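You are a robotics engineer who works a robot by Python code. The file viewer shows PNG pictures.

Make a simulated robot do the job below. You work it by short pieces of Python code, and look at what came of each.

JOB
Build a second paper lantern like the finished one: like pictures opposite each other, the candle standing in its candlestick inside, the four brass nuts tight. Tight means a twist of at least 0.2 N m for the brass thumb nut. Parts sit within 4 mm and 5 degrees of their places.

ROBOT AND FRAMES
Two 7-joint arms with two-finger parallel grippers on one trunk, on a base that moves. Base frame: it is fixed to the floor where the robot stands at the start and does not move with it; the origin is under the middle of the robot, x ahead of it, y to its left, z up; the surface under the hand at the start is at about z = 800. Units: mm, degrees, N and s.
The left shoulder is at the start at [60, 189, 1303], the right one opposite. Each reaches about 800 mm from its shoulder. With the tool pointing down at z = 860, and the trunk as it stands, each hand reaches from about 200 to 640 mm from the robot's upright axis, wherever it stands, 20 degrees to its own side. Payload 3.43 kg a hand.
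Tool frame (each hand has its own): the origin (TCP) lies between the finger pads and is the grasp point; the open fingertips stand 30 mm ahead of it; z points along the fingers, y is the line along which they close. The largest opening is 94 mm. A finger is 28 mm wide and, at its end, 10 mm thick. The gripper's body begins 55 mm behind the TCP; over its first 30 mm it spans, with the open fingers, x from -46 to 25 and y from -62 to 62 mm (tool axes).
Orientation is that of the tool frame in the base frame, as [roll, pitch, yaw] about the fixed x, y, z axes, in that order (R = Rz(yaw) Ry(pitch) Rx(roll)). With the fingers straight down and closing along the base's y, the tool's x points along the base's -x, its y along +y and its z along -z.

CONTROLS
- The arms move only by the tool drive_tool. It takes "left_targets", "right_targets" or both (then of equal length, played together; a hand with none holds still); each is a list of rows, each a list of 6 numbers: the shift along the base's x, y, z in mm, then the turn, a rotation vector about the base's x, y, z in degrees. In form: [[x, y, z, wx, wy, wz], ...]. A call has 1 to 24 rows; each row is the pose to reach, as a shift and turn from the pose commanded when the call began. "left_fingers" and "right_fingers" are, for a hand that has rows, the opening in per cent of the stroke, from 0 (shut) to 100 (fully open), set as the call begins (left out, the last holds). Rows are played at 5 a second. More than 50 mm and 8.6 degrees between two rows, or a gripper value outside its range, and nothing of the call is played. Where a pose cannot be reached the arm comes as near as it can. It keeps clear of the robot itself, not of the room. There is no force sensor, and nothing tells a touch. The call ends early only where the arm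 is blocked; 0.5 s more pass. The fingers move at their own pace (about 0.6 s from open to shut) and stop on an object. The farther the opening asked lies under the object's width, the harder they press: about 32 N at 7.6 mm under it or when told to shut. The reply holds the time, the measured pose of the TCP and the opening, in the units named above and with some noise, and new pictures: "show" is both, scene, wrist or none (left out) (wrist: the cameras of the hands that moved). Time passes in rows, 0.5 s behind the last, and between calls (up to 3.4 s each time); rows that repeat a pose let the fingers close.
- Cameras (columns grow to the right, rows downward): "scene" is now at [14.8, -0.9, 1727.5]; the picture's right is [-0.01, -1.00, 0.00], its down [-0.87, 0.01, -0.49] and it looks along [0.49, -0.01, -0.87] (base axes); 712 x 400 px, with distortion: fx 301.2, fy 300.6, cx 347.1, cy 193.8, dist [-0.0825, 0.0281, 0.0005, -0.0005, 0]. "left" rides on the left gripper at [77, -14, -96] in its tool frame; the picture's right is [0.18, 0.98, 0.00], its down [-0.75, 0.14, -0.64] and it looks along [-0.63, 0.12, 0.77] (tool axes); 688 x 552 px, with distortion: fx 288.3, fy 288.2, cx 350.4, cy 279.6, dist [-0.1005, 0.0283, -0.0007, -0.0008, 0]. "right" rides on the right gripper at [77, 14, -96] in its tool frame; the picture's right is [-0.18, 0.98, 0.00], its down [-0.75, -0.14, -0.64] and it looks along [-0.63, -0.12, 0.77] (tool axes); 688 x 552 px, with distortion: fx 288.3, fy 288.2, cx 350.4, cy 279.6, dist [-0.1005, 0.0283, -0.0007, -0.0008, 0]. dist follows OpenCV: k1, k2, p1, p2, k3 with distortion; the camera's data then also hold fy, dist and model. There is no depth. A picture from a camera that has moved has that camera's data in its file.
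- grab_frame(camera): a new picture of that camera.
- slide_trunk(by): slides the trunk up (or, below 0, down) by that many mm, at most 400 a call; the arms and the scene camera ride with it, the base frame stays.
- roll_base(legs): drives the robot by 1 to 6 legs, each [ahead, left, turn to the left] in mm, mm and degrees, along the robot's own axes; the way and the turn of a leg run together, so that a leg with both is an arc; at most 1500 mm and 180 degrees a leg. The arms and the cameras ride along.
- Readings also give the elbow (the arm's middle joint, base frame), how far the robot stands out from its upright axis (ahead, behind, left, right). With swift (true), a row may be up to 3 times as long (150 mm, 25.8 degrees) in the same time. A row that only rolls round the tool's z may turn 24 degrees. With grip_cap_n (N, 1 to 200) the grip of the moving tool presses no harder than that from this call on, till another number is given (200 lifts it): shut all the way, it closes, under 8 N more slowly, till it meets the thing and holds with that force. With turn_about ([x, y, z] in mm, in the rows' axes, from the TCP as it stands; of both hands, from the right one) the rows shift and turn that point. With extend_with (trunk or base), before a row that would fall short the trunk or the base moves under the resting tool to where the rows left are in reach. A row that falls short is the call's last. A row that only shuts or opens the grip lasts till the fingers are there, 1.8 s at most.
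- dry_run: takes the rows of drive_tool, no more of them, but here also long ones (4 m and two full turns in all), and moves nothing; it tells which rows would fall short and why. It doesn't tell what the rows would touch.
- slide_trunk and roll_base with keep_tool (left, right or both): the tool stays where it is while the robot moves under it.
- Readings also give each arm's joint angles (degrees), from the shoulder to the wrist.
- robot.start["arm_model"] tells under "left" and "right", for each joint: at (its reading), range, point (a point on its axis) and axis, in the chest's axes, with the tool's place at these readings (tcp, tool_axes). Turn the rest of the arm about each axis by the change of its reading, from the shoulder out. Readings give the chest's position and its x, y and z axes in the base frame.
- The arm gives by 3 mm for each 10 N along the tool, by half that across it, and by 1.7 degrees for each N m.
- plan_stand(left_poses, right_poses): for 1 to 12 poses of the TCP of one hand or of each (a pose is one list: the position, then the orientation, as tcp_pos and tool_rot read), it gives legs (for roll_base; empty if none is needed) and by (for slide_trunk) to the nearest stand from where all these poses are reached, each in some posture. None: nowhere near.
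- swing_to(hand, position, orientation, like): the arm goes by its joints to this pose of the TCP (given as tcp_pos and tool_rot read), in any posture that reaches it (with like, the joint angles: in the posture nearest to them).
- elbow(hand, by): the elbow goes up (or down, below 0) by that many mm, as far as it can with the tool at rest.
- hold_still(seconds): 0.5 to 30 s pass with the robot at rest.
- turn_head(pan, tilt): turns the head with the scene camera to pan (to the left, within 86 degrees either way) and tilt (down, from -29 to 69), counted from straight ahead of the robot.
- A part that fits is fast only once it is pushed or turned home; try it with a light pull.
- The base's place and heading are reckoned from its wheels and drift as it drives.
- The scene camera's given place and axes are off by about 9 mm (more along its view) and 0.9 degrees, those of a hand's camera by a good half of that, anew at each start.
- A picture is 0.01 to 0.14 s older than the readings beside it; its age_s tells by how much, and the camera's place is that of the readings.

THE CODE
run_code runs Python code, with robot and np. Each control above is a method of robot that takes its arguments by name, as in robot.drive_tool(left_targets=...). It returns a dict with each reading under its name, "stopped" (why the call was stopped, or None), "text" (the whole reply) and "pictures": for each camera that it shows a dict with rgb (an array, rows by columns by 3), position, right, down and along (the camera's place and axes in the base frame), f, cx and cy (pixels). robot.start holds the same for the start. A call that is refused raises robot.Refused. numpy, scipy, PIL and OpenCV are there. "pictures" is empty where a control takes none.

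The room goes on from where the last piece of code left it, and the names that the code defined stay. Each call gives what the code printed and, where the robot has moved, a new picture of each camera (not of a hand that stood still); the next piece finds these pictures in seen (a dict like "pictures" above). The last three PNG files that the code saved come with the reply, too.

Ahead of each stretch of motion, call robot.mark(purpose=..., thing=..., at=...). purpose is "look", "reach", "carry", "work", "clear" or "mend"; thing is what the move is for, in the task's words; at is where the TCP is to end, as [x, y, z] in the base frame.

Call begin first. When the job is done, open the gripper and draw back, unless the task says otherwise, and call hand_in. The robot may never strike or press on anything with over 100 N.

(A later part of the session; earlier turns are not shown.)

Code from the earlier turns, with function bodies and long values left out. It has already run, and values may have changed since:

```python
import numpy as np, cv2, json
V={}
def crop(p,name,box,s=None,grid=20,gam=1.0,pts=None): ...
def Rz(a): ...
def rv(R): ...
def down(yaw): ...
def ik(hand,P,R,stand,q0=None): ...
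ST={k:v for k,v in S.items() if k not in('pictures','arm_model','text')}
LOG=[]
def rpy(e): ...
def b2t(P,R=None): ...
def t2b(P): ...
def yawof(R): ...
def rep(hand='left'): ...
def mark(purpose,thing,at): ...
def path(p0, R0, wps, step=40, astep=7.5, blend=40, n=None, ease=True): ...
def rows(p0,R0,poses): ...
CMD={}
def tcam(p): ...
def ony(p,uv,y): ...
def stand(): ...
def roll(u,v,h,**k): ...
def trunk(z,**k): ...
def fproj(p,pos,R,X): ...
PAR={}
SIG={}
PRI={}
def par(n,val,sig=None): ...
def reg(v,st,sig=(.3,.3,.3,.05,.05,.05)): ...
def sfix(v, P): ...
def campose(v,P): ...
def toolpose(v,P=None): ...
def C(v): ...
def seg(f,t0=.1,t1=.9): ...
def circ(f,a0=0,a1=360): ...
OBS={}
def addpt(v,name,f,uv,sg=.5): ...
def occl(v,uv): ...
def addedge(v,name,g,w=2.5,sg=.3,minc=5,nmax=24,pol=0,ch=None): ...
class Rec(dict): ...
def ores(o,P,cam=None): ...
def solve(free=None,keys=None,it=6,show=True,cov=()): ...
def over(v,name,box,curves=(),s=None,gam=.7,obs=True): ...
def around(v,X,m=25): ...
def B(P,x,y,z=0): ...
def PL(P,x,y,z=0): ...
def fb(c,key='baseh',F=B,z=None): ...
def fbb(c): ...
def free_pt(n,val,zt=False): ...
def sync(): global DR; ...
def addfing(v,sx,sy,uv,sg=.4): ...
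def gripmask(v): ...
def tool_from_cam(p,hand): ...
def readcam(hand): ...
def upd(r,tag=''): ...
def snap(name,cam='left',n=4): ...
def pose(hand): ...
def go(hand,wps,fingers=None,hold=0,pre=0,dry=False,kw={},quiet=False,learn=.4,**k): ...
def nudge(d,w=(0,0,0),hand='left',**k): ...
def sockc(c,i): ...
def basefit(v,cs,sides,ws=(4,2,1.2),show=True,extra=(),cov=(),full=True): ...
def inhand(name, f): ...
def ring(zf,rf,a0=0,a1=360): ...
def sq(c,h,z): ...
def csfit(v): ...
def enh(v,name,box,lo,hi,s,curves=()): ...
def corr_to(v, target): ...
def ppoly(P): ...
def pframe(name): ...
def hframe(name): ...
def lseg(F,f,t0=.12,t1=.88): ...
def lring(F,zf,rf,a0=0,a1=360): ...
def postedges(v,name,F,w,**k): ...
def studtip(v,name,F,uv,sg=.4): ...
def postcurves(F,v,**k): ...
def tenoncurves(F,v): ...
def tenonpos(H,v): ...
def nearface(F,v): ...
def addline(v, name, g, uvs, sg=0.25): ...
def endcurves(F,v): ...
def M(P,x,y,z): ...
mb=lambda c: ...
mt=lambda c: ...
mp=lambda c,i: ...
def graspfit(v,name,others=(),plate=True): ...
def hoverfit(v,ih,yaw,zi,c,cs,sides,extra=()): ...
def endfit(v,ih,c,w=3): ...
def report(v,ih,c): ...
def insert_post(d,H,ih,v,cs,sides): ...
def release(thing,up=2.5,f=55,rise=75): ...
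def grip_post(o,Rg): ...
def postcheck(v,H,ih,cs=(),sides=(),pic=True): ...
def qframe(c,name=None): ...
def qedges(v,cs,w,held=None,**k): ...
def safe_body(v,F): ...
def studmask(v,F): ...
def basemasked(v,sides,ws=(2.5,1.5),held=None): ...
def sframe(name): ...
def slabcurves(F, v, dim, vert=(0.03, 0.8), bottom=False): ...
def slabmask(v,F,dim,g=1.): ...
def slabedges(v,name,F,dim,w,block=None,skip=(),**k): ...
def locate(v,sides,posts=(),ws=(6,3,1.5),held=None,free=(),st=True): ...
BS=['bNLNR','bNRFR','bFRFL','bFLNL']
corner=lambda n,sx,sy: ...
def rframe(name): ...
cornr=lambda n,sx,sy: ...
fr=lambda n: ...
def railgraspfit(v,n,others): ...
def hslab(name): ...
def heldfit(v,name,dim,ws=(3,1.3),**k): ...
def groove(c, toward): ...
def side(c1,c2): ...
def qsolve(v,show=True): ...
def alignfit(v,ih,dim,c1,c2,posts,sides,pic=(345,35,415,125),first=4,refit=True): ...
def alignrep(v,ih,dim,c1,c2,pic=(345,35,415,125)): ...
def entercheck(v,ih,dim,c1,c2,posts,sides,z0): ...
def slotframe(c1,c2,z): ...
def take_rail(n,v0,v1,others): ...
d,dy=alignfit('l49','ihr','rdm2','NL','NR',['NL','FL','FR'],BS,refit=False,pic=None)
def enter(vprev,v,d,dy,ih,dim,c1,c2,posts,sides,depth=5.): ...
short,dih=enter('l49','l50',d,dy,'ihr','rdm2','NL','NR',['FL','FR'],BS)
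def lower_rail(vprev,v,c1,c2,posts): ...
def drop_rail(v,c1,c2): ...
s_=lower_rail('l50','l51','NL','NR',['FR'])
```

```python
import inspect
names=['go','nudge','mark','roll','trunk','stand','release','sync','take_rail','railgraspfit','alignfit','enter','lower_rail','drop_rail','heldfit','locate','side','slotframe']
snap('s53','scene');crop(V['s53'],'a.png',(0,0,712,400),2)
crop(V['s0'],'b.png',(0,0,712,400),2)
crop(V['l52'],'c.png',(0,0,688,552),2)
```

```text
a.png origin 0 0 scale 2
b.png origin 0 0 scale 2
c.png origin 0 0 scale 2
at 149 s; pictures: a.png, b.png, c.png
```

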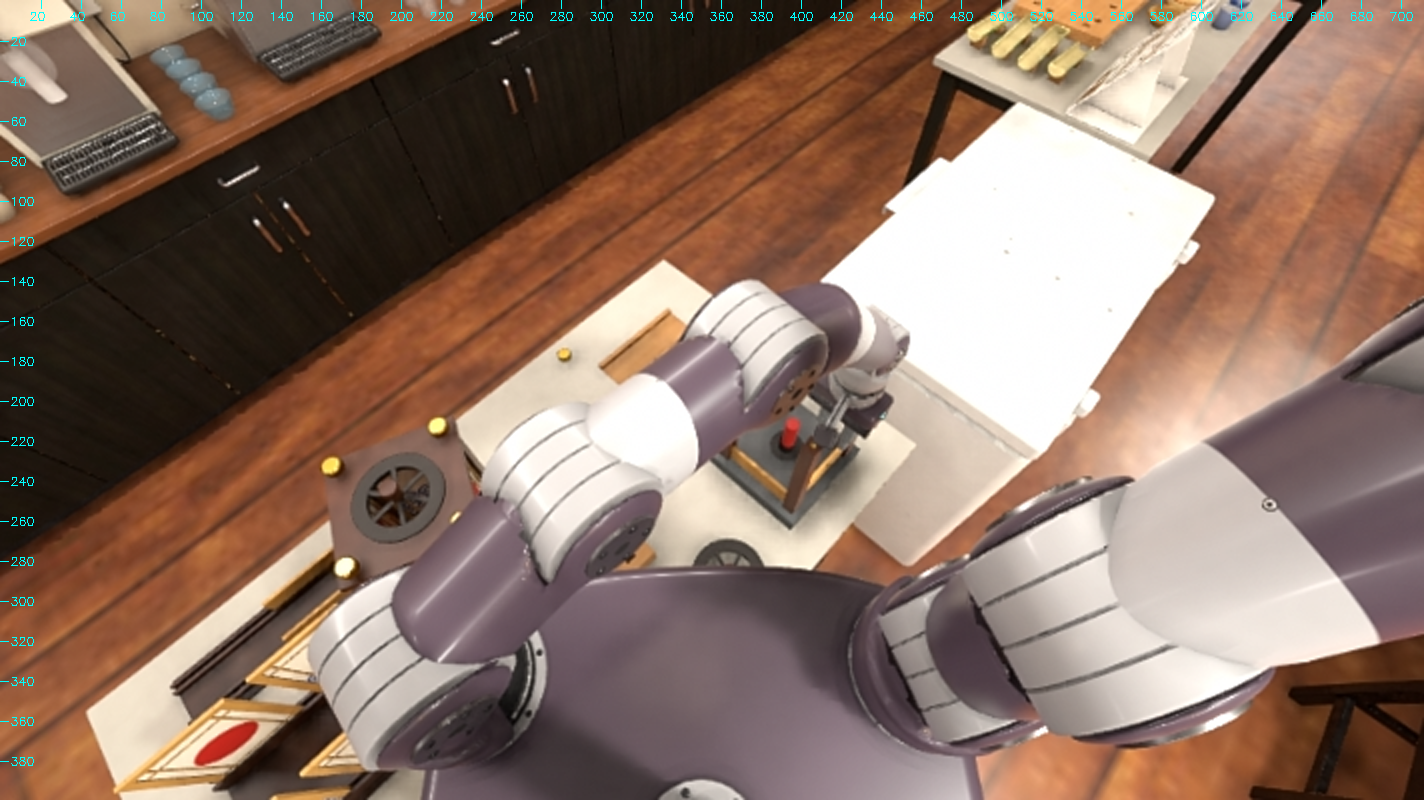

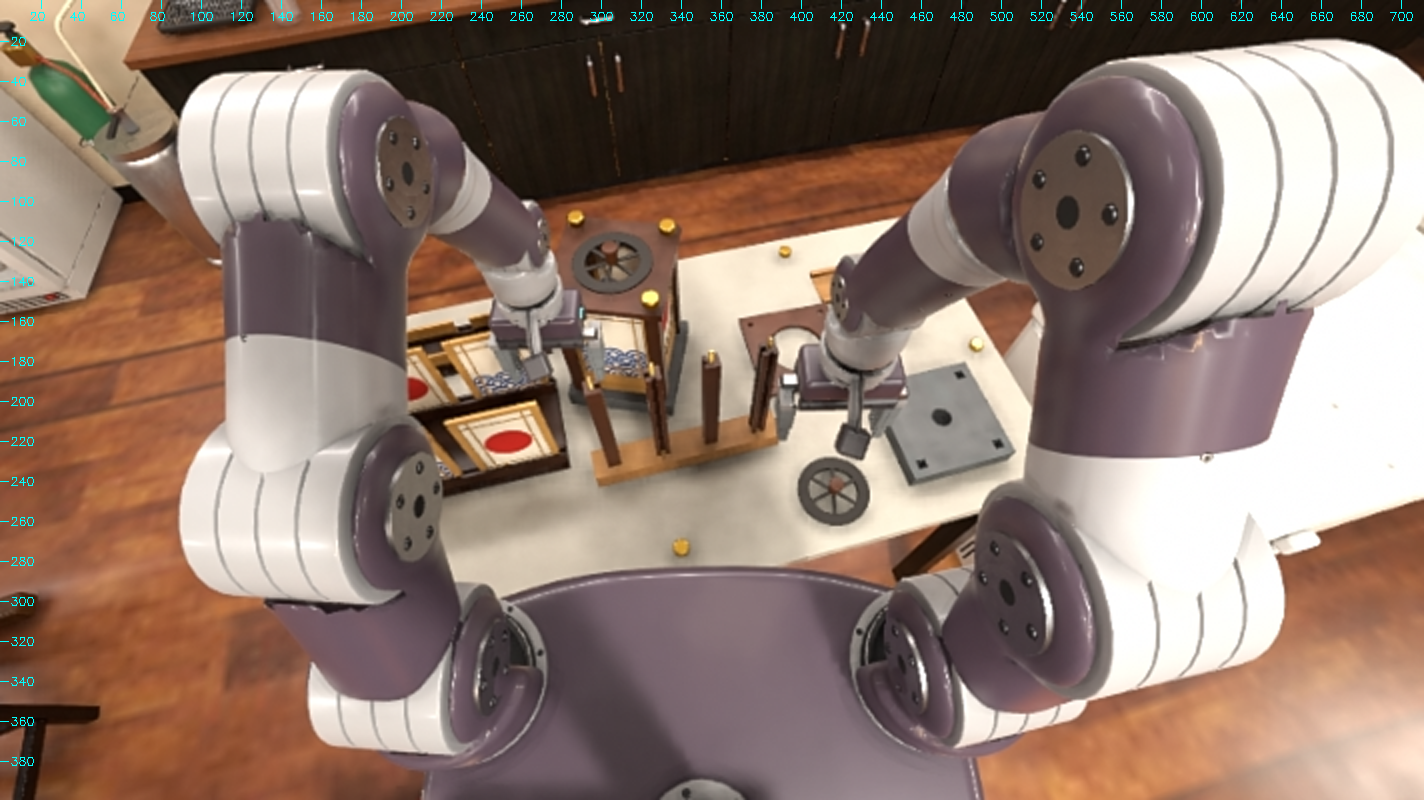

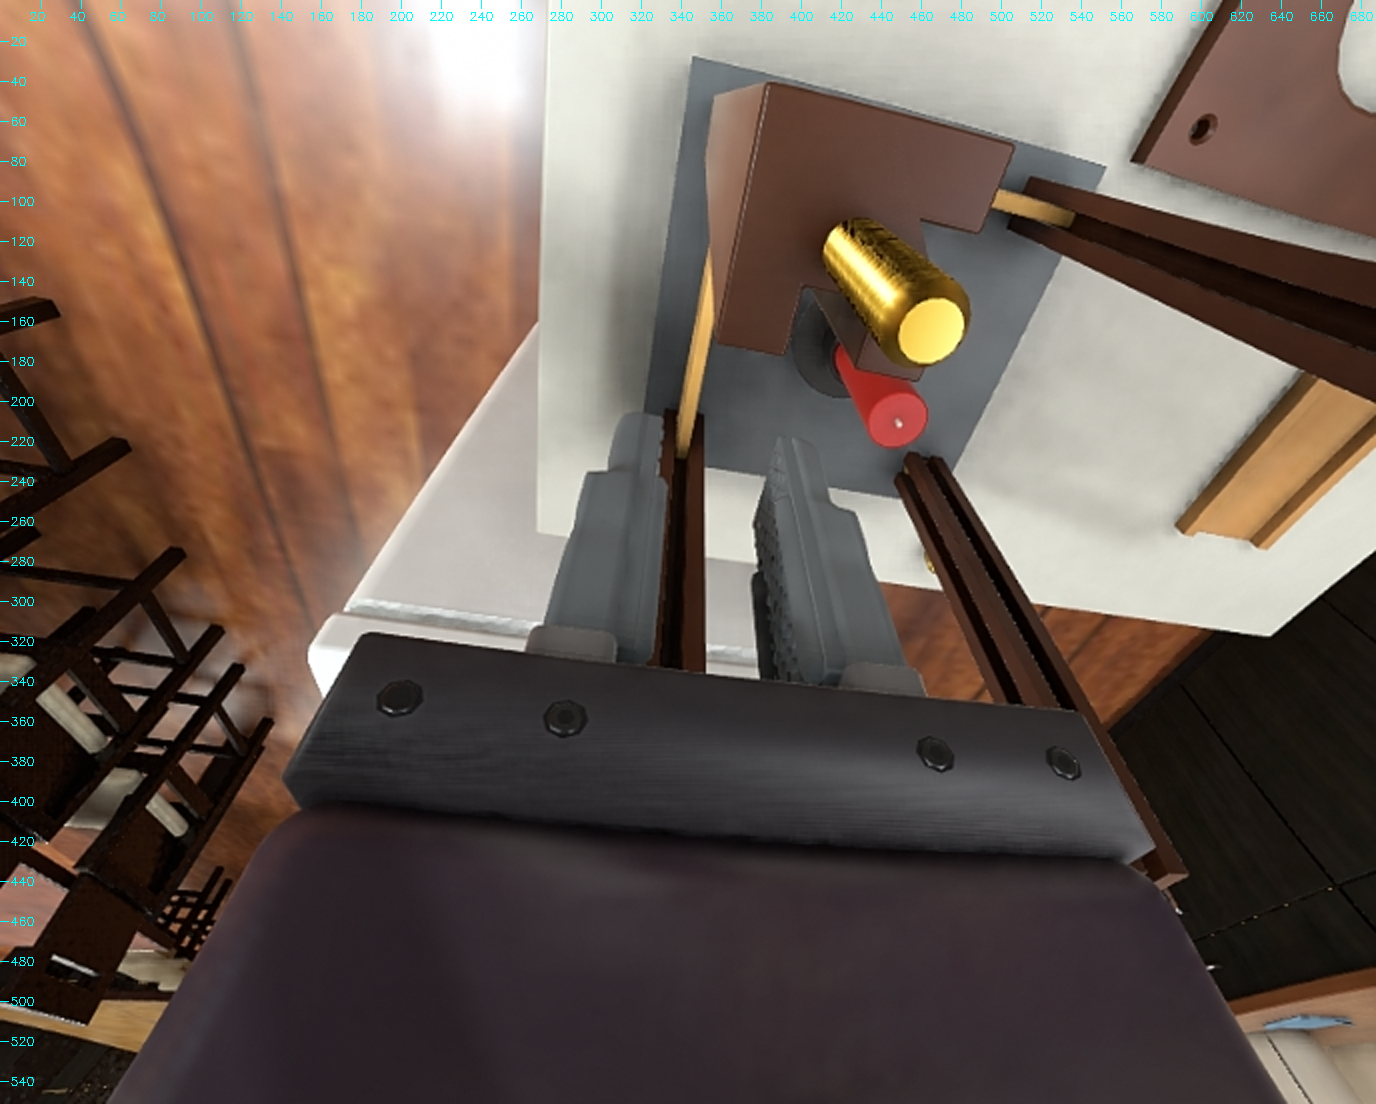

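```python
u,v_,h=stand();print(u,v_,h)
for cz in(1350,1300,1415):
    print(cz,[ (n,ik('left',P_,down(y_),(u,v_,h,cz))) for n,P_,y_ in [('rFR',(787,180,861),90),('rFRhi',(787,180,1100),90),('rNR',(717,181,861),90),('far hover',(440,-519,1180),-90),('far low',(440,-519,1023),-90)]])
print()
for cz in(1350,1300,1415):
    print(cz,[ (n,ik('left',P_,down(y_),(159,-216,-45,cz))) for n,P_,y_ in [('rFR',(787,180,861),90),('rNR',(717,181,861),90),('right hover',(370,-589,1180),0),('right low',(370,-589,1023),0),('pan',(615,339,1015),90),('pan hi',(615,339,1200),90),('right hover pan',(370,-589,1310),0)]])
print(LOG[-30:] if isinstance(LOG,list) else None)
```

```text
, 'left_tool_rot': [180.0, 0.0, -77.3], 'left_width': 27.7, 'left_joint angles': [87.6, 100.2, 3.1, 36.3, -0.3, 40.3, 47.7], 'left_elbow': [510.4, 325.7, 1250.1], 'right_tcp_pos': [70.0, -509.1, 1252.3], 'right_tool_rot': [-179.8, 0.0, -127.5], 'right_width': 93.8, 'right_joint angles': [71.5, -1.7, 20.4, 122.7, 0.4, 38.7, -156.6], 'right_elbow': [116.7, -318.0, 1648.7], 'trunk travel left (down, up)': [-921.0, 69.0], 'robot x, y, heading': [186.1, -53.7, -32.4], 'stands out': [262.0, 253.0, 746.0, 551.0], 'chest position': [186.1, -50.3, 1349.0], 'chest axes': [[0.8446, -0.5354, 0.0002], [0.5354, 0.8446, -0.0011], [0.0004, 0.001, 1.0]], 'head pan, tilt': [-0.8, 60.3], "left joints allow a turn about the tool's z of": [220.0, -120.0], "right joints allow a turn about the tool's z of": [330.0, -10.0]}), ('left', {'stopped': None, 'time_s': 134.9, 'left_tcp_pos': [623.9, 491.5, 860.9], 'left_tool_rot': [180.0, 0.0, -77.3], 'left_width': 4.6, 'left_joint angles': [87.6, 100.3, 3.0, 36.2, -0.2, 40.5, 47.6], 'left_elbow': [509.8, 324.8, 1249.8], 'right_tcp_pos': [70.1, -509.1, 1252.3], 'right_tool_rot': [-179.8, 0.0, -127.5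], 'right_width': 93.8, 'right_joint angles': [71.5, -1.7, 20.4, 122.7, 0.4, 38.7, -156.6], 'right_elbow': [116.7, -318.0, 1648.7], 'trunk travel left (down, up)': [-921.0, 69.0], 'robot x, y, heading': [186.1, -53.7, -32.4], 'stands out': [262.0, 253.0, 746.0, 551.0], 'chest position': [186.2, -50.3, 1349.0], 'chest axes': [[0.8446, -0.5355, 0.0001], [0.5355, 0.8446, -0.0011], [0.0005, 0.001, 1.0]], 'head pan, tilt': [-0.8, 60.3], "left joints allow a turn about the tool's z of": [220.0, -120.0], "right joints allow a turn about the tool's z of": [330.0, -10.0]}), ('left', {'stopped': None, 'time_s': 140.7, 'left_tcp_pos': [493.5, -232.7, 1179.7], 'left_tool_rot': [179.6, -0.2, 150.8], 'left_width': 4.8, 'left_joint angles': [-30.4, 19.4, 19.6, 110.6, -0.3, 30.7, 33.7], 'left_elbow': [418.7, -85.3, 1600.4], 'right_tcp_pos': [68.9, -510.9, 1252.4], 'right_tool_rot': [-179.9, 0.1, -127.5], 'right_width': 93.8, 'right_joint angles': [71.5, -3.1, 23.1, 121.2, 0.4, 38.9, -156.6], 'right_elbow': [116.7, -318.0, 1648.7], 'trunk travel left (down, up)': [-921.0, 69.0], 'robot x, y, heading': [186.1, -53.7, -32.4], 'stands out': [414.0, 253.0, 277.0, 554.0], 'chest position': [184.5, -53.7, 1350.4], 'chest axes': [[0.8446, -0.5355, -0.0007], [0.5355, 0.8446, 0.0014], [-0.0002, -0.0016, 1.0]], 'head pan, tilt': [-0.8, 60.3], "left joints allow a turn about the tool's z of": [200.0, -140.0], "right joints allow a turn about the tool's z of": [330.0, -10.0]}), ('left', {'stopped': None, 'time_s': 142.7, 'left_tcp_pos': [409.3, -438.4, 1150.1], 'left_tool_rot': [180.0, 0.1, 102.9], 'left_width': 4.8, 'left_joint angles': [-49.6, 53.1, 7.2, 67.6, 0.0, 52.0, 4.7], 'left_elbow': [376.8, -204.8, 1494.3], 'right_tcp_pos': [69.6, -511.7, 1252.3], 'right_tool_rot': [-179.9, 0.1, -127.5], 'right_width':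 93.8, 'right_joint angles': [71.4, -3.4, 23.1, 121.4, 0.3, 38.9, -156.5], 'right_elbow': [111.9, -320.8, 1644.1], 'trunk travel left (down, up)': [-921.0, 69.0], 'robot x, y, heading': [186.1, -53.7, -32.4], 'stands out': [449.0, 253.0, 279.0, 553.0], 'chest position': [184.4, -54.1, 1350.5], 'chest axes': [[0.8446, -0.5354, -0.0008], [0.5354, 0.8446, 0.0017], [-0.0003, -0.0019, 1.0]], 'head pan, tilt': [-0.8, 60.3], "left joints allow a turn about the tool's z of": [170.0, -160.0], "right joints allow a turn about the tool's z of": [330.0, -10.0]}), ('left', {'stopped': None, 'time_s': 144.0, 'left_tcp_pos': [407.4, -437.0, 1128.4], 'left_tool_rot': [-180.0, -0.1, 102.3], 'left_width': 4.8, 'left_joint angles': [-49.6, 54.7, 8.4, 67.5, 0.0, 49.5, 4.3], 'left_elbow': [373.5, -207.8, 1482.1], 'right_tcp_pos': [69.5, -511.9, 1252.2], 'right_tool_rot': [-179.9, 0.1, -127.5], 'right_width': 93.8, 'right_joint angles': [71.4, -3.4, 23.1, 121.4, 0.3, 38.9, -156.5], 'right_elbow': [116.2, -317.2, 1646.5], 'trunk travel left (down, up)': [-921.0, 69.0], 'robot x, y, heading': [186.1, -53.7, -32.4], 'stands out': [448.0, 253.0, 279.0, 554.0], 'chest position': [184.3, -54.2, 1350.5], 'chest axes': [[0.8446, -0.5354, -0.0007], [0.5354, 0.8446, 0.0018], [-0.0004, -0.0019, 1.0]], 'head pan, tilt': [-0.8, 60.3], "left joints allow a turn about the tool's z of": [170.0, -160.0], "right joints allow a turn about the tool's z of": [330.0, -10.0]}), ('left', {'stopped': None, 'time_s': 145.2, 'left_tcp_pos': [406.6, -436.7, 1126.7], 'left_tool_rot': [-180.0, -0.1, 102.3], 'left_width': 4.8, 'left_joint angles': [-49.7, 54.9, 8.4, 67.3, 0.0, 49.4, 4.3], 'left_elbow': [375.9, -206.5, 1484.1], 'right_tcp_pos': [69.5, -512.0, 1252.2], 'right_tool_rot': [-179.9, 0.1, -127.5], 'right_width':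 93.8, 'right_joint angles': [71.4, -3.4, 23.1, 121.4, 0.3, 38.9, -156.5], 'right_elbow': [116.2, -317.2, 1646.5], 'trunk travel left (down, up)': [-921.0, 69.0], 'robot x, y, heading': [186.1, -53.7, -32.4], 'stands out': [448.0, 253.0, 279.0, 554.0], 'chest position': [184.5, -54.5, 1349.7], 'chest axes': [[0.8446, -0.5354, -0.0008], [0.5354, 0.8446, 0.0019], [-0.0003, -0.002, 1.0]], 'head pan, tilt': [-0.8, 60.3], "left joints allow a turn about the tool's z of": [170.0, -160.0], "right joints allow a turn about the tool's z of": [330.0, -10.0]}), ('', {'stopped': None, 'time_s': 146.3, 'left_tcp_pos': [408.6, -437.3, 1118.0], 'left_tool_rot': [180.0, -0.1, 102.8], 'left_width': 4.8, 'left_joint angles': [-49.6, 56.0, 8.5, 66.6, 0.0, 49.0, 4.8], 'left_elbow': [377.2, -210.4, 1475.8], 'right_tcp_pos': [69.5, -512.0, 1252.2], 'right_tool_rot': [-179.9, 0.1, -127.5], 'right_width': 93.8, 'right_joint angles': [71.4, -3.4, 23.1, 121.4, 0.3, 38.9, -156.5], 'right_elbow': [116.2, -317.2, 1646.5], 'trunk travel left (down, up)': [-921.0, 69.0], 'robot x, y, heading': [186.1, -53.7, -32.4], 'stands out': [449.0, 253.0, 279.0, 554.0], 'chest position': [184.5, -54.5, 1349.7], 'chest axes': [[0.8446, -0.5354, -0.0008], [0.5354, 0.8446, 0.0019], [-0.0003, -0.002, 1.0]], 'head pan, tilt': [-0.8, 60.3], "left joints allow a turn about the tool's z of": [170.0, -160.0], "right joints allow a turn about the tool's z of": [330.0, -10.0]}), ('left', {'stopped': None, 'time_s': 148.4, 'left_tcp_pos': [409.9, -438.4, 1024.0], 'left_tool_rot': [180.0, -0.1, 102.8], 'left_width': 4.8, 'left_joint angles': [-49.5, 68.2, 10.3, 59.4, 0.1, 42.2, 4.6], 'left_elbow': [379.8, -231.2, 1406.5], 'right_tcp_pos': [69.5, -512.0, 1252.2], 'right_tool_rot': [-179.9, 0.1, -127.5], 'right_width': 93.8, 'right_joint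 angles': [71.4, -3.4, 23.1, 121.4, 0.3, 38.9, -156.5], 'right_elbow': [116.2, -317.2, 1646.5], 'trunk travel left (down, up)': [-921.0, 69.0], 'robot x, y, heading': [186.1, -53.7, -32.4], 'stands out': [451.0, 253.0, 279.0, 554.0], 'chest position': [184.5, -54.5, 1349.7], 'chest axes': [[0.8446, -0.5354, -0.0008], [0.5354, 0.8446, 0.0019], [-0.0003, -0.002, 1.0]], 'head pan, tilt': [-0.8, 60.3], "left joints allow a turn about the tool's z of": [170.0, -160.0], "right joints allow a turn about the tool's z of": [330.0, -10.0]}), ('left', {'stopped': None, 'time_s': 149.1, 'left_tcp_pos': [409.8, -438.4, 1024.0], 'left_tool_rot': [180.0, -0.2, 102.8], 'left_width': 27.8, 'left_joint angles': [-49.5, 68.3, 10.3, 59.3, 0.0, 42.3, 4.6], 'left_elbow': [379.8, -231.2, 1406.5], 'right_tcp_pos': [69.5, -512.0, 1252.2], 'right_tool_rot': [-179.9, 0.1, -127.5], 'right_width': 93.8, 'right_joint angles': [71.4, -3.4, 23.1, 121.4, 0.3, 38.9, -156.5], 'right_elbow': [116.2, -317.2, 1646.5], 'trunk travel left (down, up)': [-921.0, 69.0], 'robot x, y, heading': [186.1, -53.7, -32.4], 'stands out': [451.0, 253.0, 279.0, 554.0], 'chest position': [184.6, -54.5, 1349.7], 'chest axes': [[0.8446, -0.5354, -0.0008], [0.5354, 0.8446, 0.0019], [-0.0003, -0.002, 1.0]], 'head pan, tilt': [-0.8, 60.3], "left joints allow a turn about the tool's z of": [170.0, -160.0], "right joints allow a turn about the tool's z of": [330.0, -10.0]})]
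at 149 s; pictures: none, as the robot has not moved
```

```python
u,v_,h=stand();print(u,v_,h)
for cz in(1350,1300,1415):
    print(cz,[ (n,ik('left',P_,down(y_),(u,v_,h,cz))[0]) for n,P_,y_ in [('rFR',(787,180,861),90),('rFRhi',(787,180,1100),90),('rNR',(717,181,861),90),('far hover',(440,-519,1180),-90),('far low',(440,-519,1023),-90)]])
print()
for cz in(1350,1300,1415):
    print(cz,[ (n,ik('left',P_,down(y_),(159,-216,-45,cz))[0]) for n,P_,y_ in [('rFR',(787,180,861),90),('rNR',(717,181,861),90),('right hover',(370,-589,1180),0),('right low',(370,-589,1023),0),('pan',(615,339,1015),90),('pan hi',(615,339,1200),90),('right hover pan',(370,-589,1310),0)]])
for t,r_ in LOG[-22:]:
    print(r_['time_s'],b2t(np.array(r_['left_tcp_pos'])).round(0),round(r_['left_tool_rot'][2]),r_['left_width'],r_['chest position'][2])
```

```text
168.4288425147791 -93.2611568140877 -45.35428889089687
1350 [('rFR', np.float64(0.0)), ('rFRhi', np.float64(0.0)), ('rNR', np.float64(0.0)), ('far hover', np.float64(3.2)), ('far low', np.float64(0.0))]
1300 [('rFR', np.float64(0.0)), ('rFRhi', np.float64(0.0)), ('rNR', np.float64(0.0)), ('far hover', np.float64(18.9)), ('far low', np.float64(0.0))]
1415 [('rFR', np.float64(0.0)), ('rFRhi', np.float64(0.0)), ('rNR', np.float64(0.0)), ('far hover', np.float64(0.0)), ('far low', np.float64(0.0))]

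1350 [('rFR', np.float64(18.1)), ('rNR', np.float64(0.0)), ('right hover', np.float64(0.0)), ('right low', np.float64(0.0)), ('pan', np.float64(0.0)), ('pan hi', np.float64(16.9)), ('right hover pan', np.float64(27.5))]
1300 [('rFR', np.float64(1.1)), ('rNR', np.float64(0.0)), ('right hover', np.float64(0.0)), ('right low', np.float64(0.0)), ('pan', np.float64(0.0)), ('pan hi', np.float64(33.0)), ('right hover pan', np.float64(51.8))]
1415 [('rFR', np.float64(46.6)), ('rNR', np.float64(6.6)), ('right hover', np.float64(0.0)), ('right low', np.float64(0.0)), ('pan', np.float64(0.0)), ('pan hi', np.float64(0.3)), ('right hover pan', np.float64(0.0))]
109.9 [787. 339. 860.] -77 30.3 1255.6
110.6 [789. 340. 861.] -78 4.9 1255.6
114.2 [ 635.  -11. 1197.] -82 4.8 1258.9
118.2 [ 369. -447. 1147.] -167 4.8 1260.2
119.5 [ 368. -449. 1124.] -167 4.8 1260.2
120.0 [ 369. -447. 1123.] -167 4.8 1260.2
120.9 [ 369. -447. 1118.] -167 4.8 1260.2
123.0 [ 367. -448. 1024.] -167 4.8 1260.2
123.7 [ 367. -448. 1024.] -167 27.7 1260.2
125.3 [ 369. -448. 1113.] -167 27.7 1348.9
131.3 [721. 342. 905.] -78 27.7 1349.0
132.6 [719. 341. 890.] -78 27.7 1349.0
133.8 [717. 339. 861.] -77 27.7 1349.1
134.3 [717. 340. 861.] -77 27.7 1349.0
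134.9 [717. 340. 861.] -77 4.6 1349.0
140.7 [ 428. -337. 1180.] 151 4.8 1350.4
142.7 [ 300. -518. 1150.] 103 4.8 1350.5
144.0 [ 298. -516. 1128.] 102 4.8 1350.5
145.2 [ 297. -516. 1127.] 102 4.8 1349.7
146.3 [ 299. -517. 1118.] 103 4.8 1349.7
148.4 [ 300. -518. 1024.] 103 4.8 1349.7
149.1 [ 300. -518. 1024.] 103 27.8 1349.7
at 149 s; pictures: none, as the robot has not moved
```

```python
a=PAR['r_FR'];p,R=CMD['left']
mark('reach','rail',[a[0],a[1],861])
wp=[(p+[0,0,150],R),((500,-250,1185),down(-15)),((700,60,1180),down(65)),((a[0],a[1],1130),down(a[2])),((a[0],a[1],890),down(a[2]))]
go('left',wp,step=48,astep=8.2,blend=45,dry=True)
print(len(path(p,R,wp,step=48,astep=8.2,blend=45)))
for q,Rq in path(p,R,wp,step=48,astep=8.2,blend=45): print(q.round(0),round(yawof(Rq)))
```

```text
every row is in reach 16
32
[ 300. -519. 1049.] -90
[ 300. -519. 1096.] -90
[ 301. -518. 1142.] -90
[ 310. -505. 1169.] -87
[ 330. -478. 1175.] -79
[ 352. -449. 1176.] -71
[ 373. -420. 1177.] -63
[ 395. -391. 1179.] -55
[ 416. -362. 1180.] -46
[ 438. -333. 1181.] -38
[ 460. -304. 1183.] -30
[ 481. -275. 1184.] -22
[ 502. -246. 1185.] -14
[ 523. -215. 1184.] -6
[ 543. -183. 1184.] 2
[ 563. -152. 1183.] 10
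[ 584. -120. 1183.] 18
[ 604.  -89. 1182.] 27
[ 624.  -58. 1182.] 35
[ 644.  -26. 1181.] 43
[ 665.    5. 1181.] 51
[ 685.   37. 1180.] 59
[ 707.   70. 1174.] 67
[ 733.  106. 1161.] 74
[ 759.  142. 1146.] 82
[ 780.  170. 1124.] 90
[ 787.  180. 1085.] 90
[ 787.  180. 1037.] 90
[787. 180. 990.] 90
[787. 180. 942.] 90
[787. 180. 907.] 90
[787. 180. 890.] 90
at 149 s; pictures: scene
```

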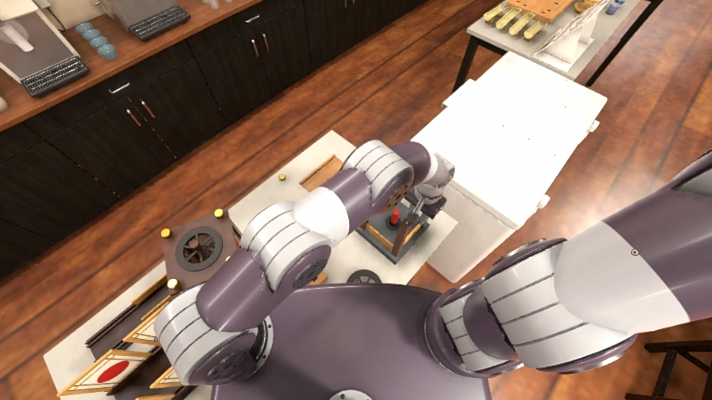

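```python
go('left',wp,step=48,astep=8.2,blend=45)
o,Rg=railgraspfit('l53','FR',['NR'])
crop(V['l53'],'b.png',(0,0,688,552),2)
```

```text
left t=157.2 pos [787.74 179.38 890.05] yaw 89.67 zaxis [-0.3 -0.1] w 27.8 q [67.4, 86.5, 8.4, 55.2, -0.1, 30.1, 67.7] chest z 1352.2
   off cmd [ 0.8  -0.49  0.05] [-0.1   0.3  -0.15]
l53 66 mad 0.16 [ 0.44  0.09  1.34  0.01 -0.   -0.03] []
tool [787.25 179.12 890.86] rail in tool [-0.82  0.12 45.84] yaw 89.7595546766259 tilt [-0.25 -0.09]
a.png origin 300 0 scale 3
b.png origin 0 0 scale 2
at 157 s; pictures: scene, left, a.png, b.png
```

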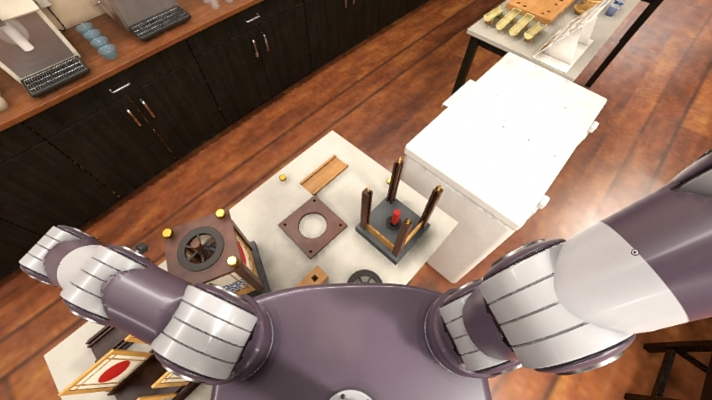

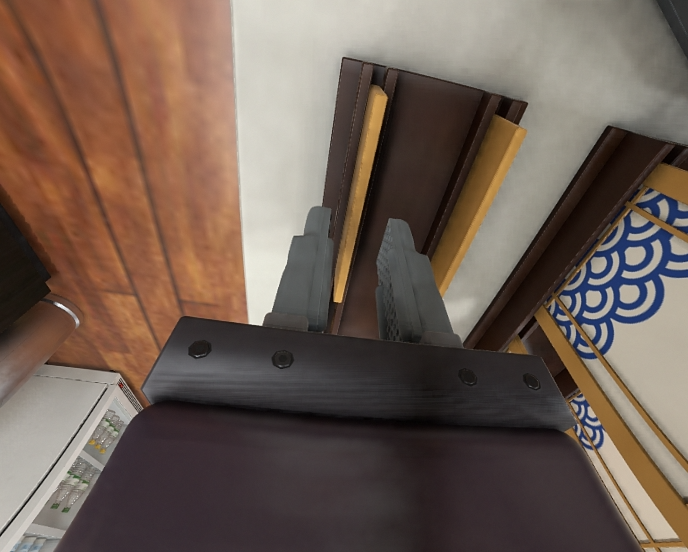

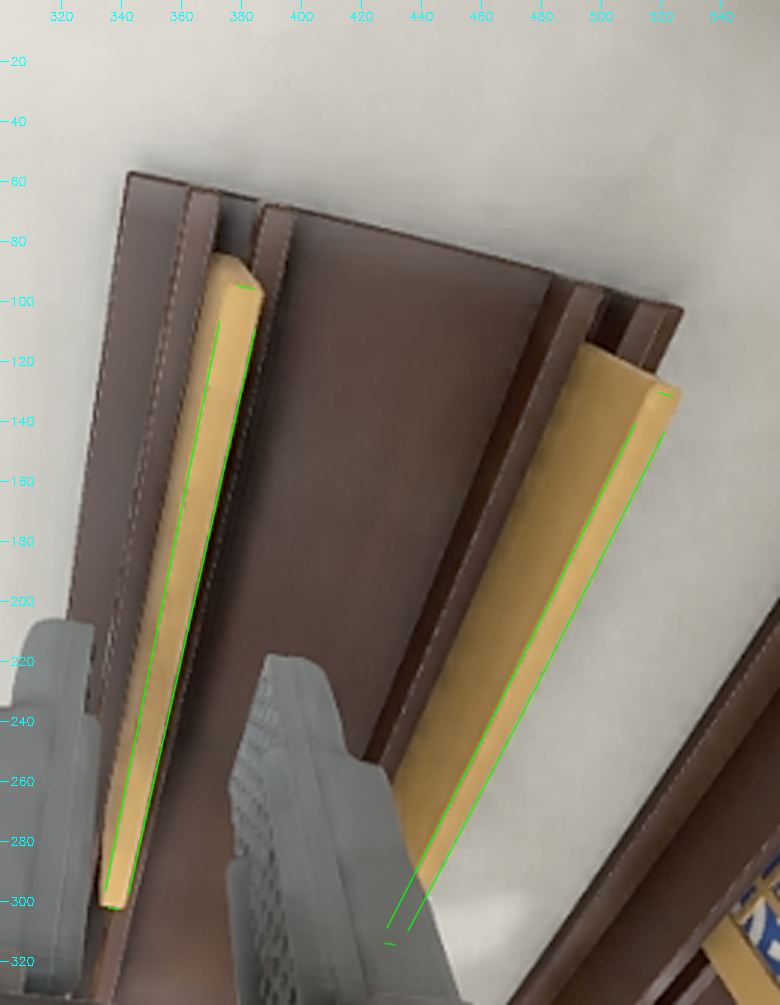

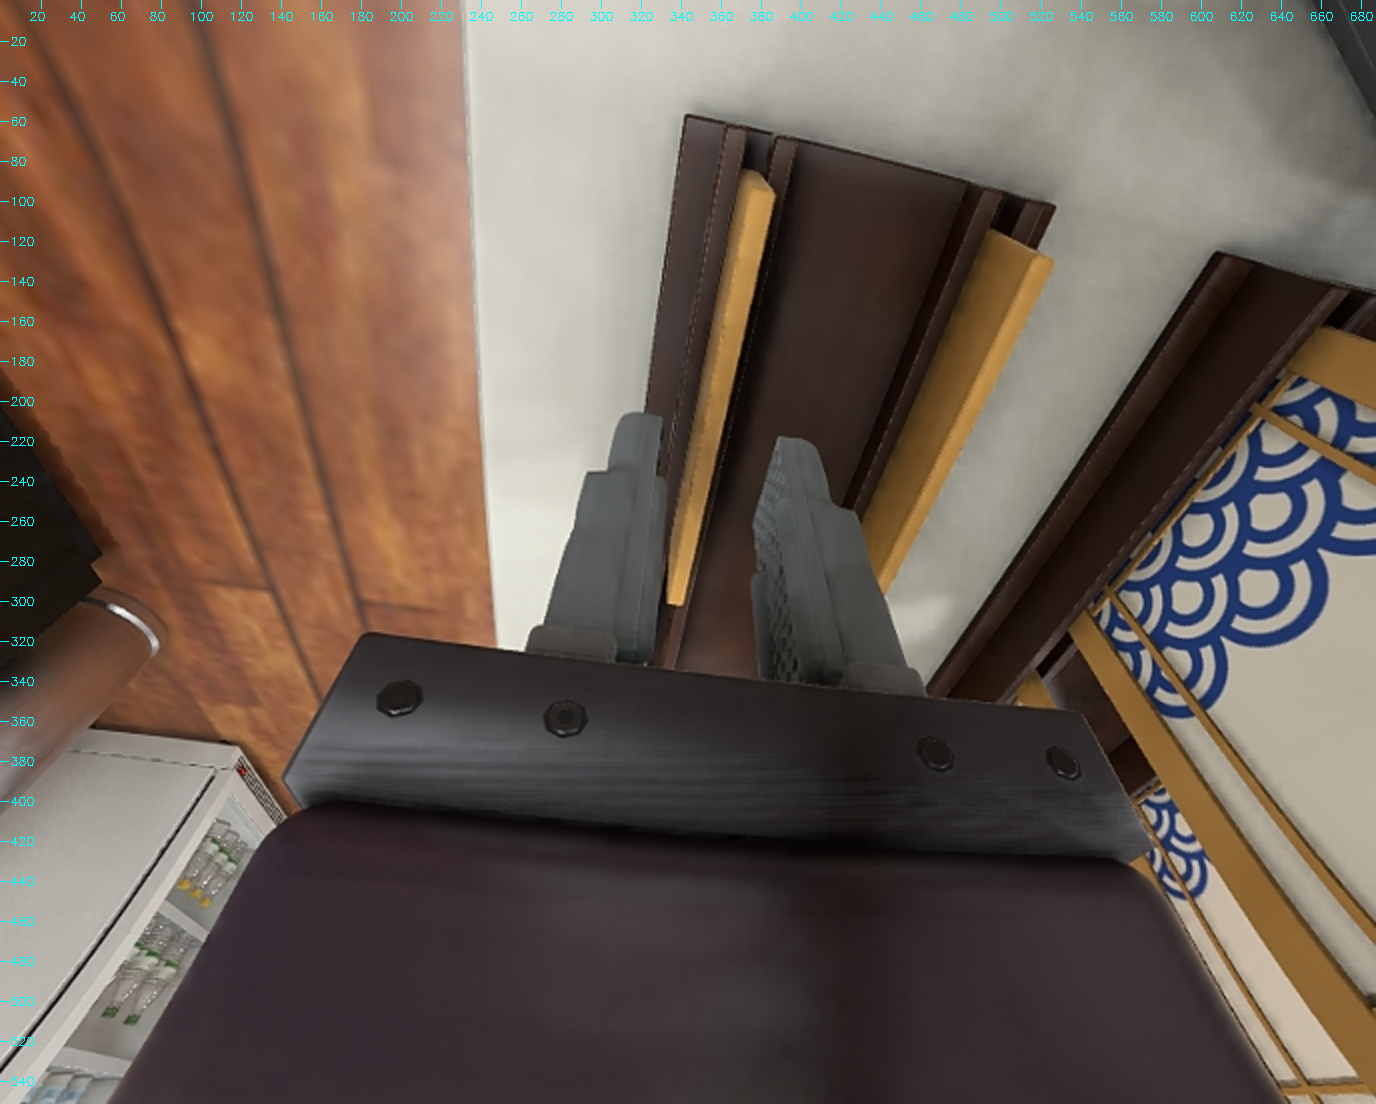

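```python
for k in[q for q in OBS if q[1].startswith('ihr')]: del OBS[k]
o=take_rail('FR','l53','l54',[])
c1,c2='FL','FR'
m,yw,gap=side(c1,c2);tz=m[2]+27+o[2]+40;print(m,yw,gap,tz)
p,R=CMD['left']
mark('carry','rail',[m[0],m[1],1024])
wp=[(p+[0,0,90],R),((780,170,1170),down(88)),((700,60,1192),down(60)),((510,-260,1190),down(-25)),((m[0]+5,m[1]+30,1172),down(yw+3)),((m[0],m[1],tz),down(yw))]
if 4<ST['left_width']<6:
    go('left',wp,step=48,astep=8.2,blend=45)
    snap('l55');heldfit('l55','ihr','rdm2',vert=(.05,.95),bottom=True,skip=('v2','t2','t1'))
    d,dy=alignfit('l55','ihr','rdm2',c1,c2,['FL','FR','NL','NR'],BS)
```

```text
l54 38 mad 0.34 [-0.27 -0.11  0.31 -0.    0.   -0.01] []
tool [786.29 182.01 860.45] rail in tool [ 2.09 -0.69 15.44] yaw 89.78967789037345 tilt [-0.14 -0.14]
a.png origin 300 0 scale 3
width 5.1
[ 440.09 -519.27 1066.92] -89.9793837490838 132.1094876904041 1149.3579696901588
left t=168.0 pos [ 438.49 -517.61 1150.83] yaw -89.79 zaxis [-0.23 -0.02] w 4.7 q [-34.2, 54.6, 6.6, 65.7, 0.3, 53.0, -10.5] chest z 1351.9
   off cmd [-1.59  1.66  1.47] [-0.02  0.23  0.19]
ihr [ 1.46  0.23 15.45 -0.02  0.12 -0.05] [('ihr:t0', 5, 0.01), ('ihr:v1', 8, 0.18), ('ihr:b1', 3, -0.19), ('ihr:b2', 8, 0.08)]
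l55 442 mad 0.18 [-0.13  0.04  0.04 -0.12 -0.12 -0.05] [('QFL:t3', 0.4), ('QFR:v2', 1.2), ('QNL:t3', 0.7), ('QNL:t9', 0.9)]
l55 442 mad 0.16 [-0.43  0.26  0.02 -0.11 -0.15 -0.06] [('QFL:t3', 0.4), ('QFR:v2', 1.0)]
QNL [ 0.06  0.27  0.32  0.1  -0.08  0.15] +- [0.07 0.07 0.08 0.08 0.07 0.07]
QNR [-0.19  1.17  0.3  -0.27  0.04 -0.06] +- [0.07 0.09 0.08 0.06 0.12 0.08]
QFR [-0.4   0.18 -0.16 -0.58  0.25 -0.65] +- [0.1  0.09 0.09 0.08 0.08 0.08]
QFL [-0.62 -0.08  0.29 -0.27 -0.17 -1.06] +- [0.08 0.07 0.08 0.08 0.06 0.08]
near end: gap -2.05 lat -1.50 h 28.2 | far end: gap 3.61 lat -0.90 h 28.6 roll 0.13
a.png origin 345 35 scale 9
b.png origin 345 35 scale 9
d [  1.2   -2.73 -28.42] dyaw -0.26
at 168 s; pictures: scene, left, a.png, b.png
```

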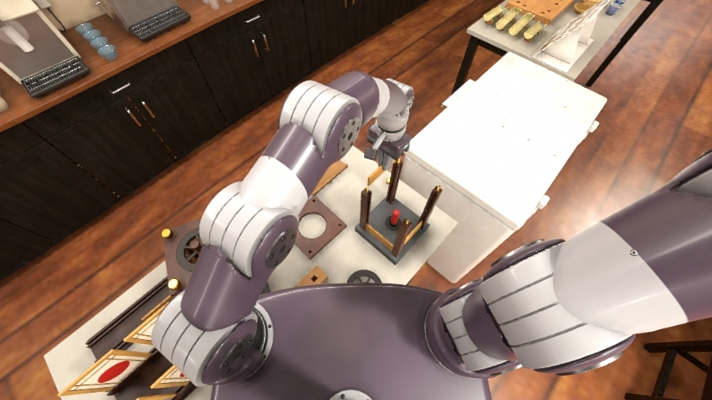

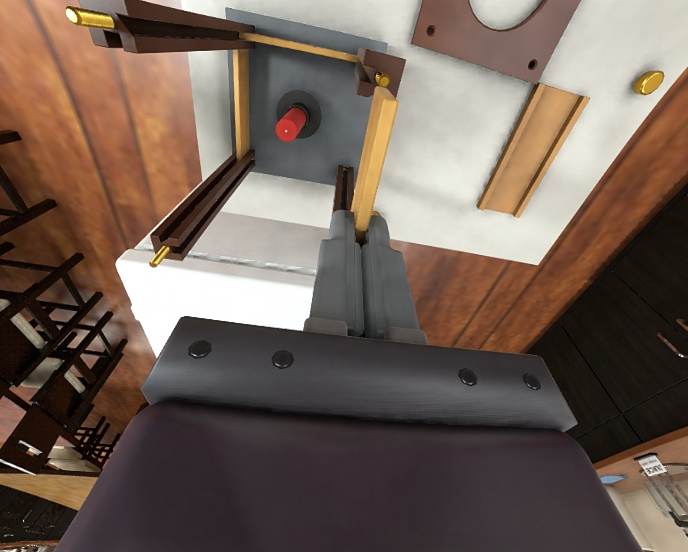

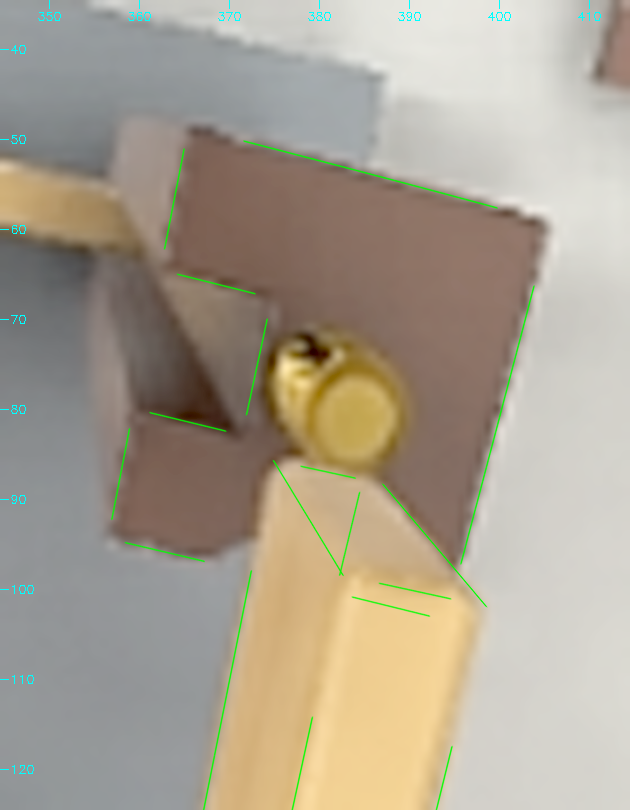

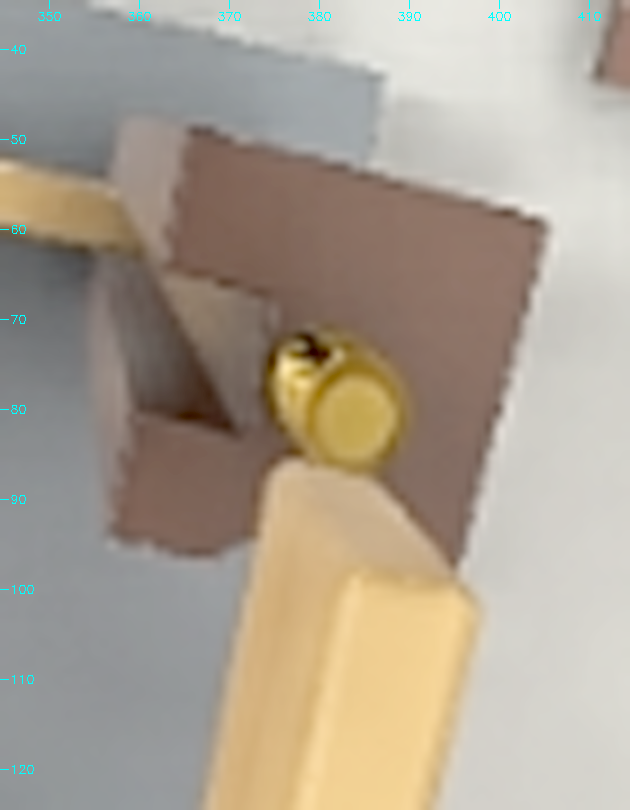

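```python
def approach(d,dy,h=3.):
    p,R=CMD['left'];R2=Rz(dy)@R;dz=d[2]+h
    ps=[(p+[d[0]*f,d[1]*f,dz*g],R2) for f,g in((.8,.05),(1,.2),(1,.55),(1,.85),(1,1))]
    r_=robot.drive_tool(left_targets=rows(p,R,ps));upd(r_);CMD['left']=ps[-1]
approach(d,dy)
snap('l56');d,dy=alignfit('l56','ihr','rdm2',c1,c2,['FL','FR','NL','NR'],BS,refit=False)
```

```text
l56 412 mad 0.17 [-0.87  0.89  1.46  0.02 -0.1  -0.07] [('QFL:v5', 0.9), ('QFR:v2', 0.8), ('QNL:t3', 0.9)]
near end: gap 1.38 lat 0.73 h 3.6 | far end: gap 0.18 lat 0.18 h 3.7 roll 0.17
a.png origin 345 35 scale 9
b.png origin 345 35 scale 9
d [-0.46  0.61 -3.65] dyaw 0.24
at 169 s; pictures: scene, left, a.png, b.png
```

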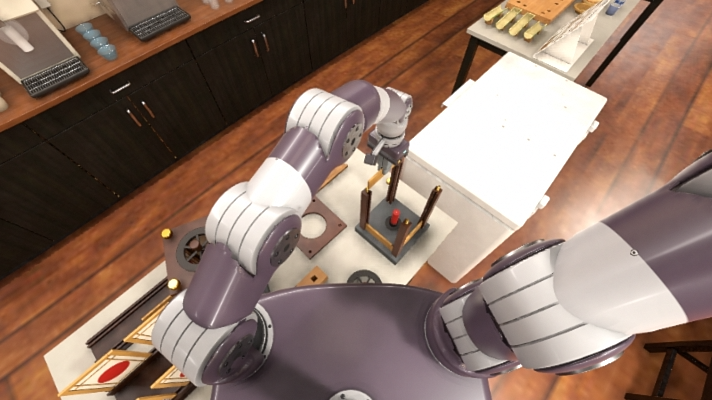

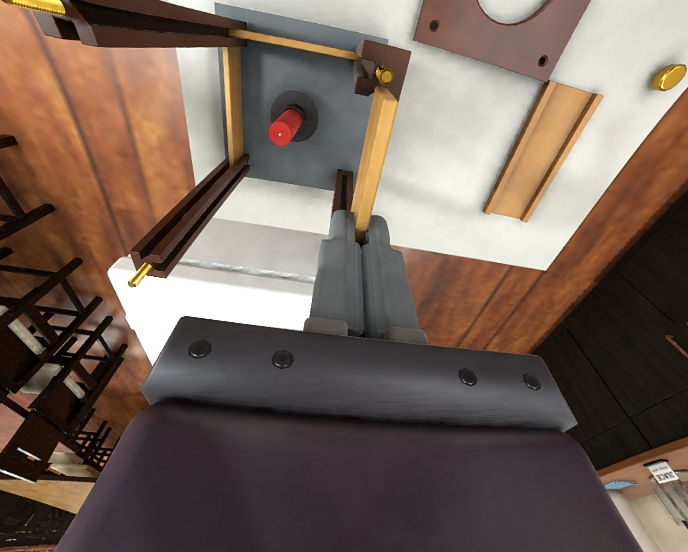

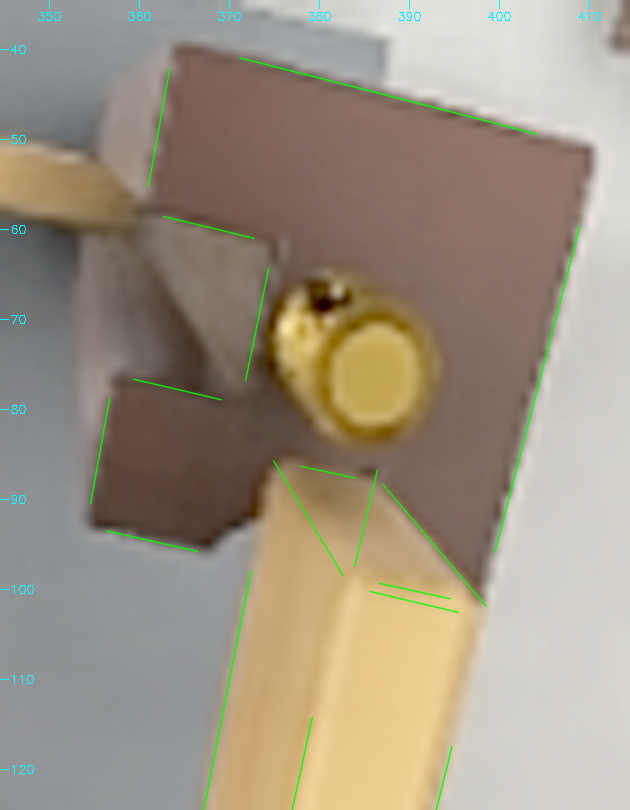

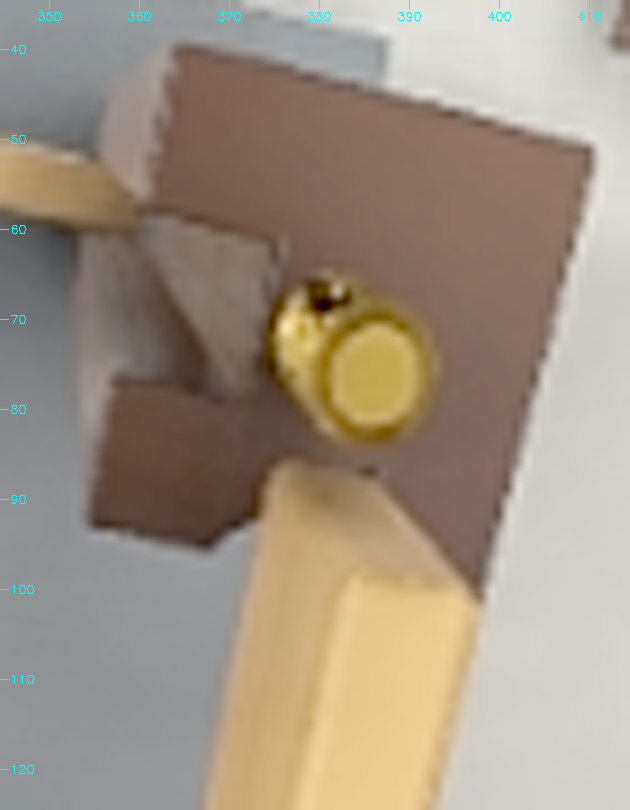

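```python
short,dih=enter('l56','l57',d,dy,'ihr','rdm2',c1,c2,['NL','NR'],BS);print(short,dih)
```

```text
l57 164 mad 0.29 [-3.44 -0.64 -0.54 -0.01  0.06 -0.08] [('QNL:v6', 1.1), ('QNL:v7', 0.8), ('QNR:t2', -0.8), ('QNR:t4', 0.3), ('QNR:t5', 0.6), ('QNR:v11', 0.5)]
short by -1.09
near end: gap 1.09 lat -3.94 h -6.0 | far end: gap 0.47 lat -3.44 h -6.1 roll 0.42
d [3.69 0.3  6.09] dyaw -0.22
a.png origin 345 35 scale 5
ihtmp [ 1.49  0.27 15.36 -0.02 -0.36 -0.06] [('ihtmp:t0', 5, -0.03), ('ihtmp:t1', 4, -0.26), ('ihtmp:v1', 5, 0.11)]
-1.0937055194572167 [ 0.03  0.05 -0.08  0.   -0.48 -0.01]
at 170 s; pictures: scene, left, a.png
```

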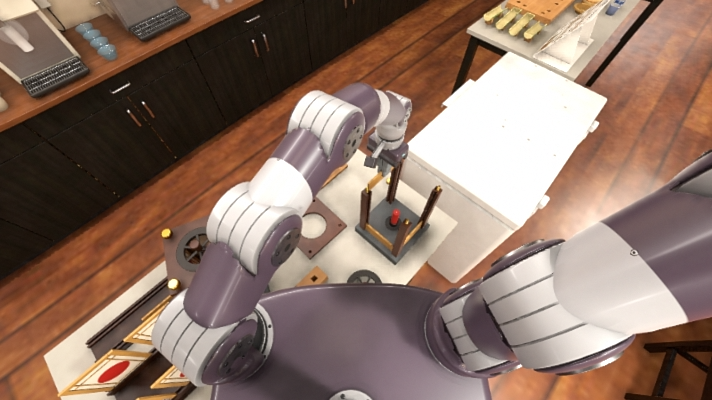

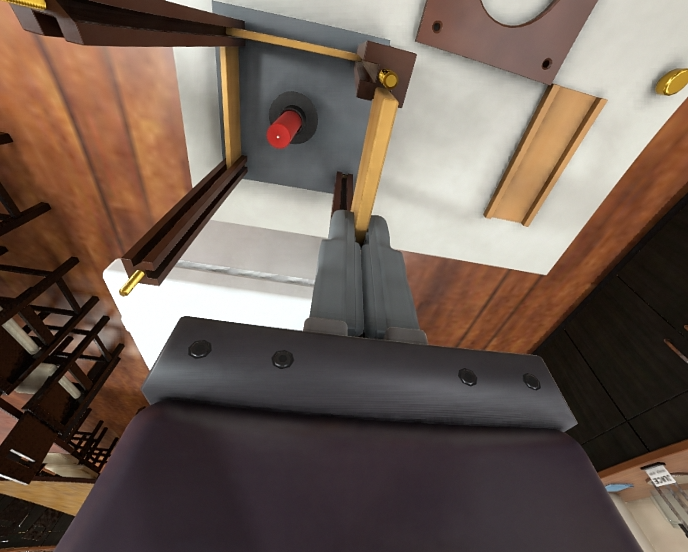

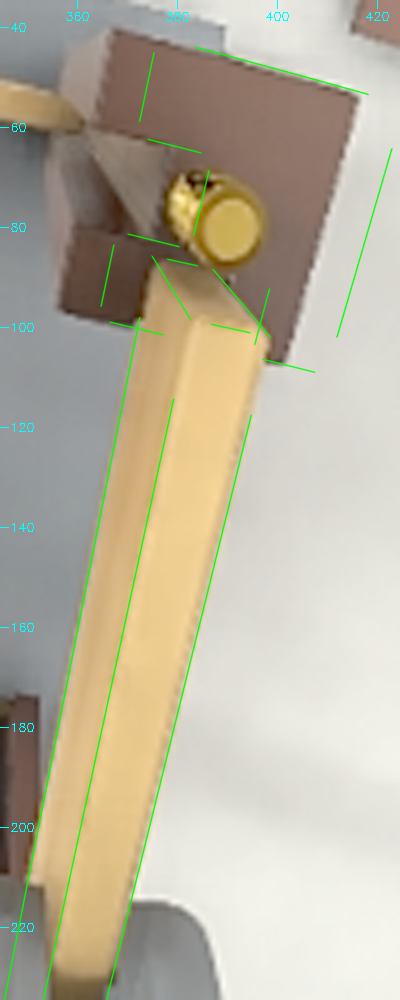

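```python
for k in [q for q in OBS if q[0]=='l57']: del OBS[k]
PAR['v_l57'][:]=PAR['v_l56']
held=slabmask('l57',hslab('ihr'),'rdm2',1.2)
cur=locate('l57',[],['FL'],ws=(3,2),held=held,st=False)
cur=locate('l57',BS,['FL','FR','NL','NR'],ws=(2,1.3,1.3),held=held,st=False)
alignrep('l57','ihr','rdm2',c1,c2)
over('l57','c.png',(0,0,460,330),cur,s=3,obs=False);print(toolpose('l56')[0],toolpose('l57')[0])
```

```text
l57 87 mad 0.14 [ 0.32 -0.53 -0.79 -0.   -0.12 -0.01] []
l57 417 mad 0.16 [ 0.13 -0.4  -0.05 -0.07 -0.2  -0.06] [('QFR:v2', 0.7), ('QNL:t3', 0.9)]
near end: gap 0.88 lat -0.14 h -5.6 | far end: gap 0.68 lat 0.40 h -5.6 roll 0.16
a.png origin 345 35 scale 9
b.png origin 345 35 scale 9
d [-0.13  0.08  5.61] dyaw -0.24
c.png origin 0 0 scale 3
[ 440.42 -521.38 1126.15] [ 440.09 -520.86 1116.89]
at 170 s; pictures: a.png, b.png, c.png
```

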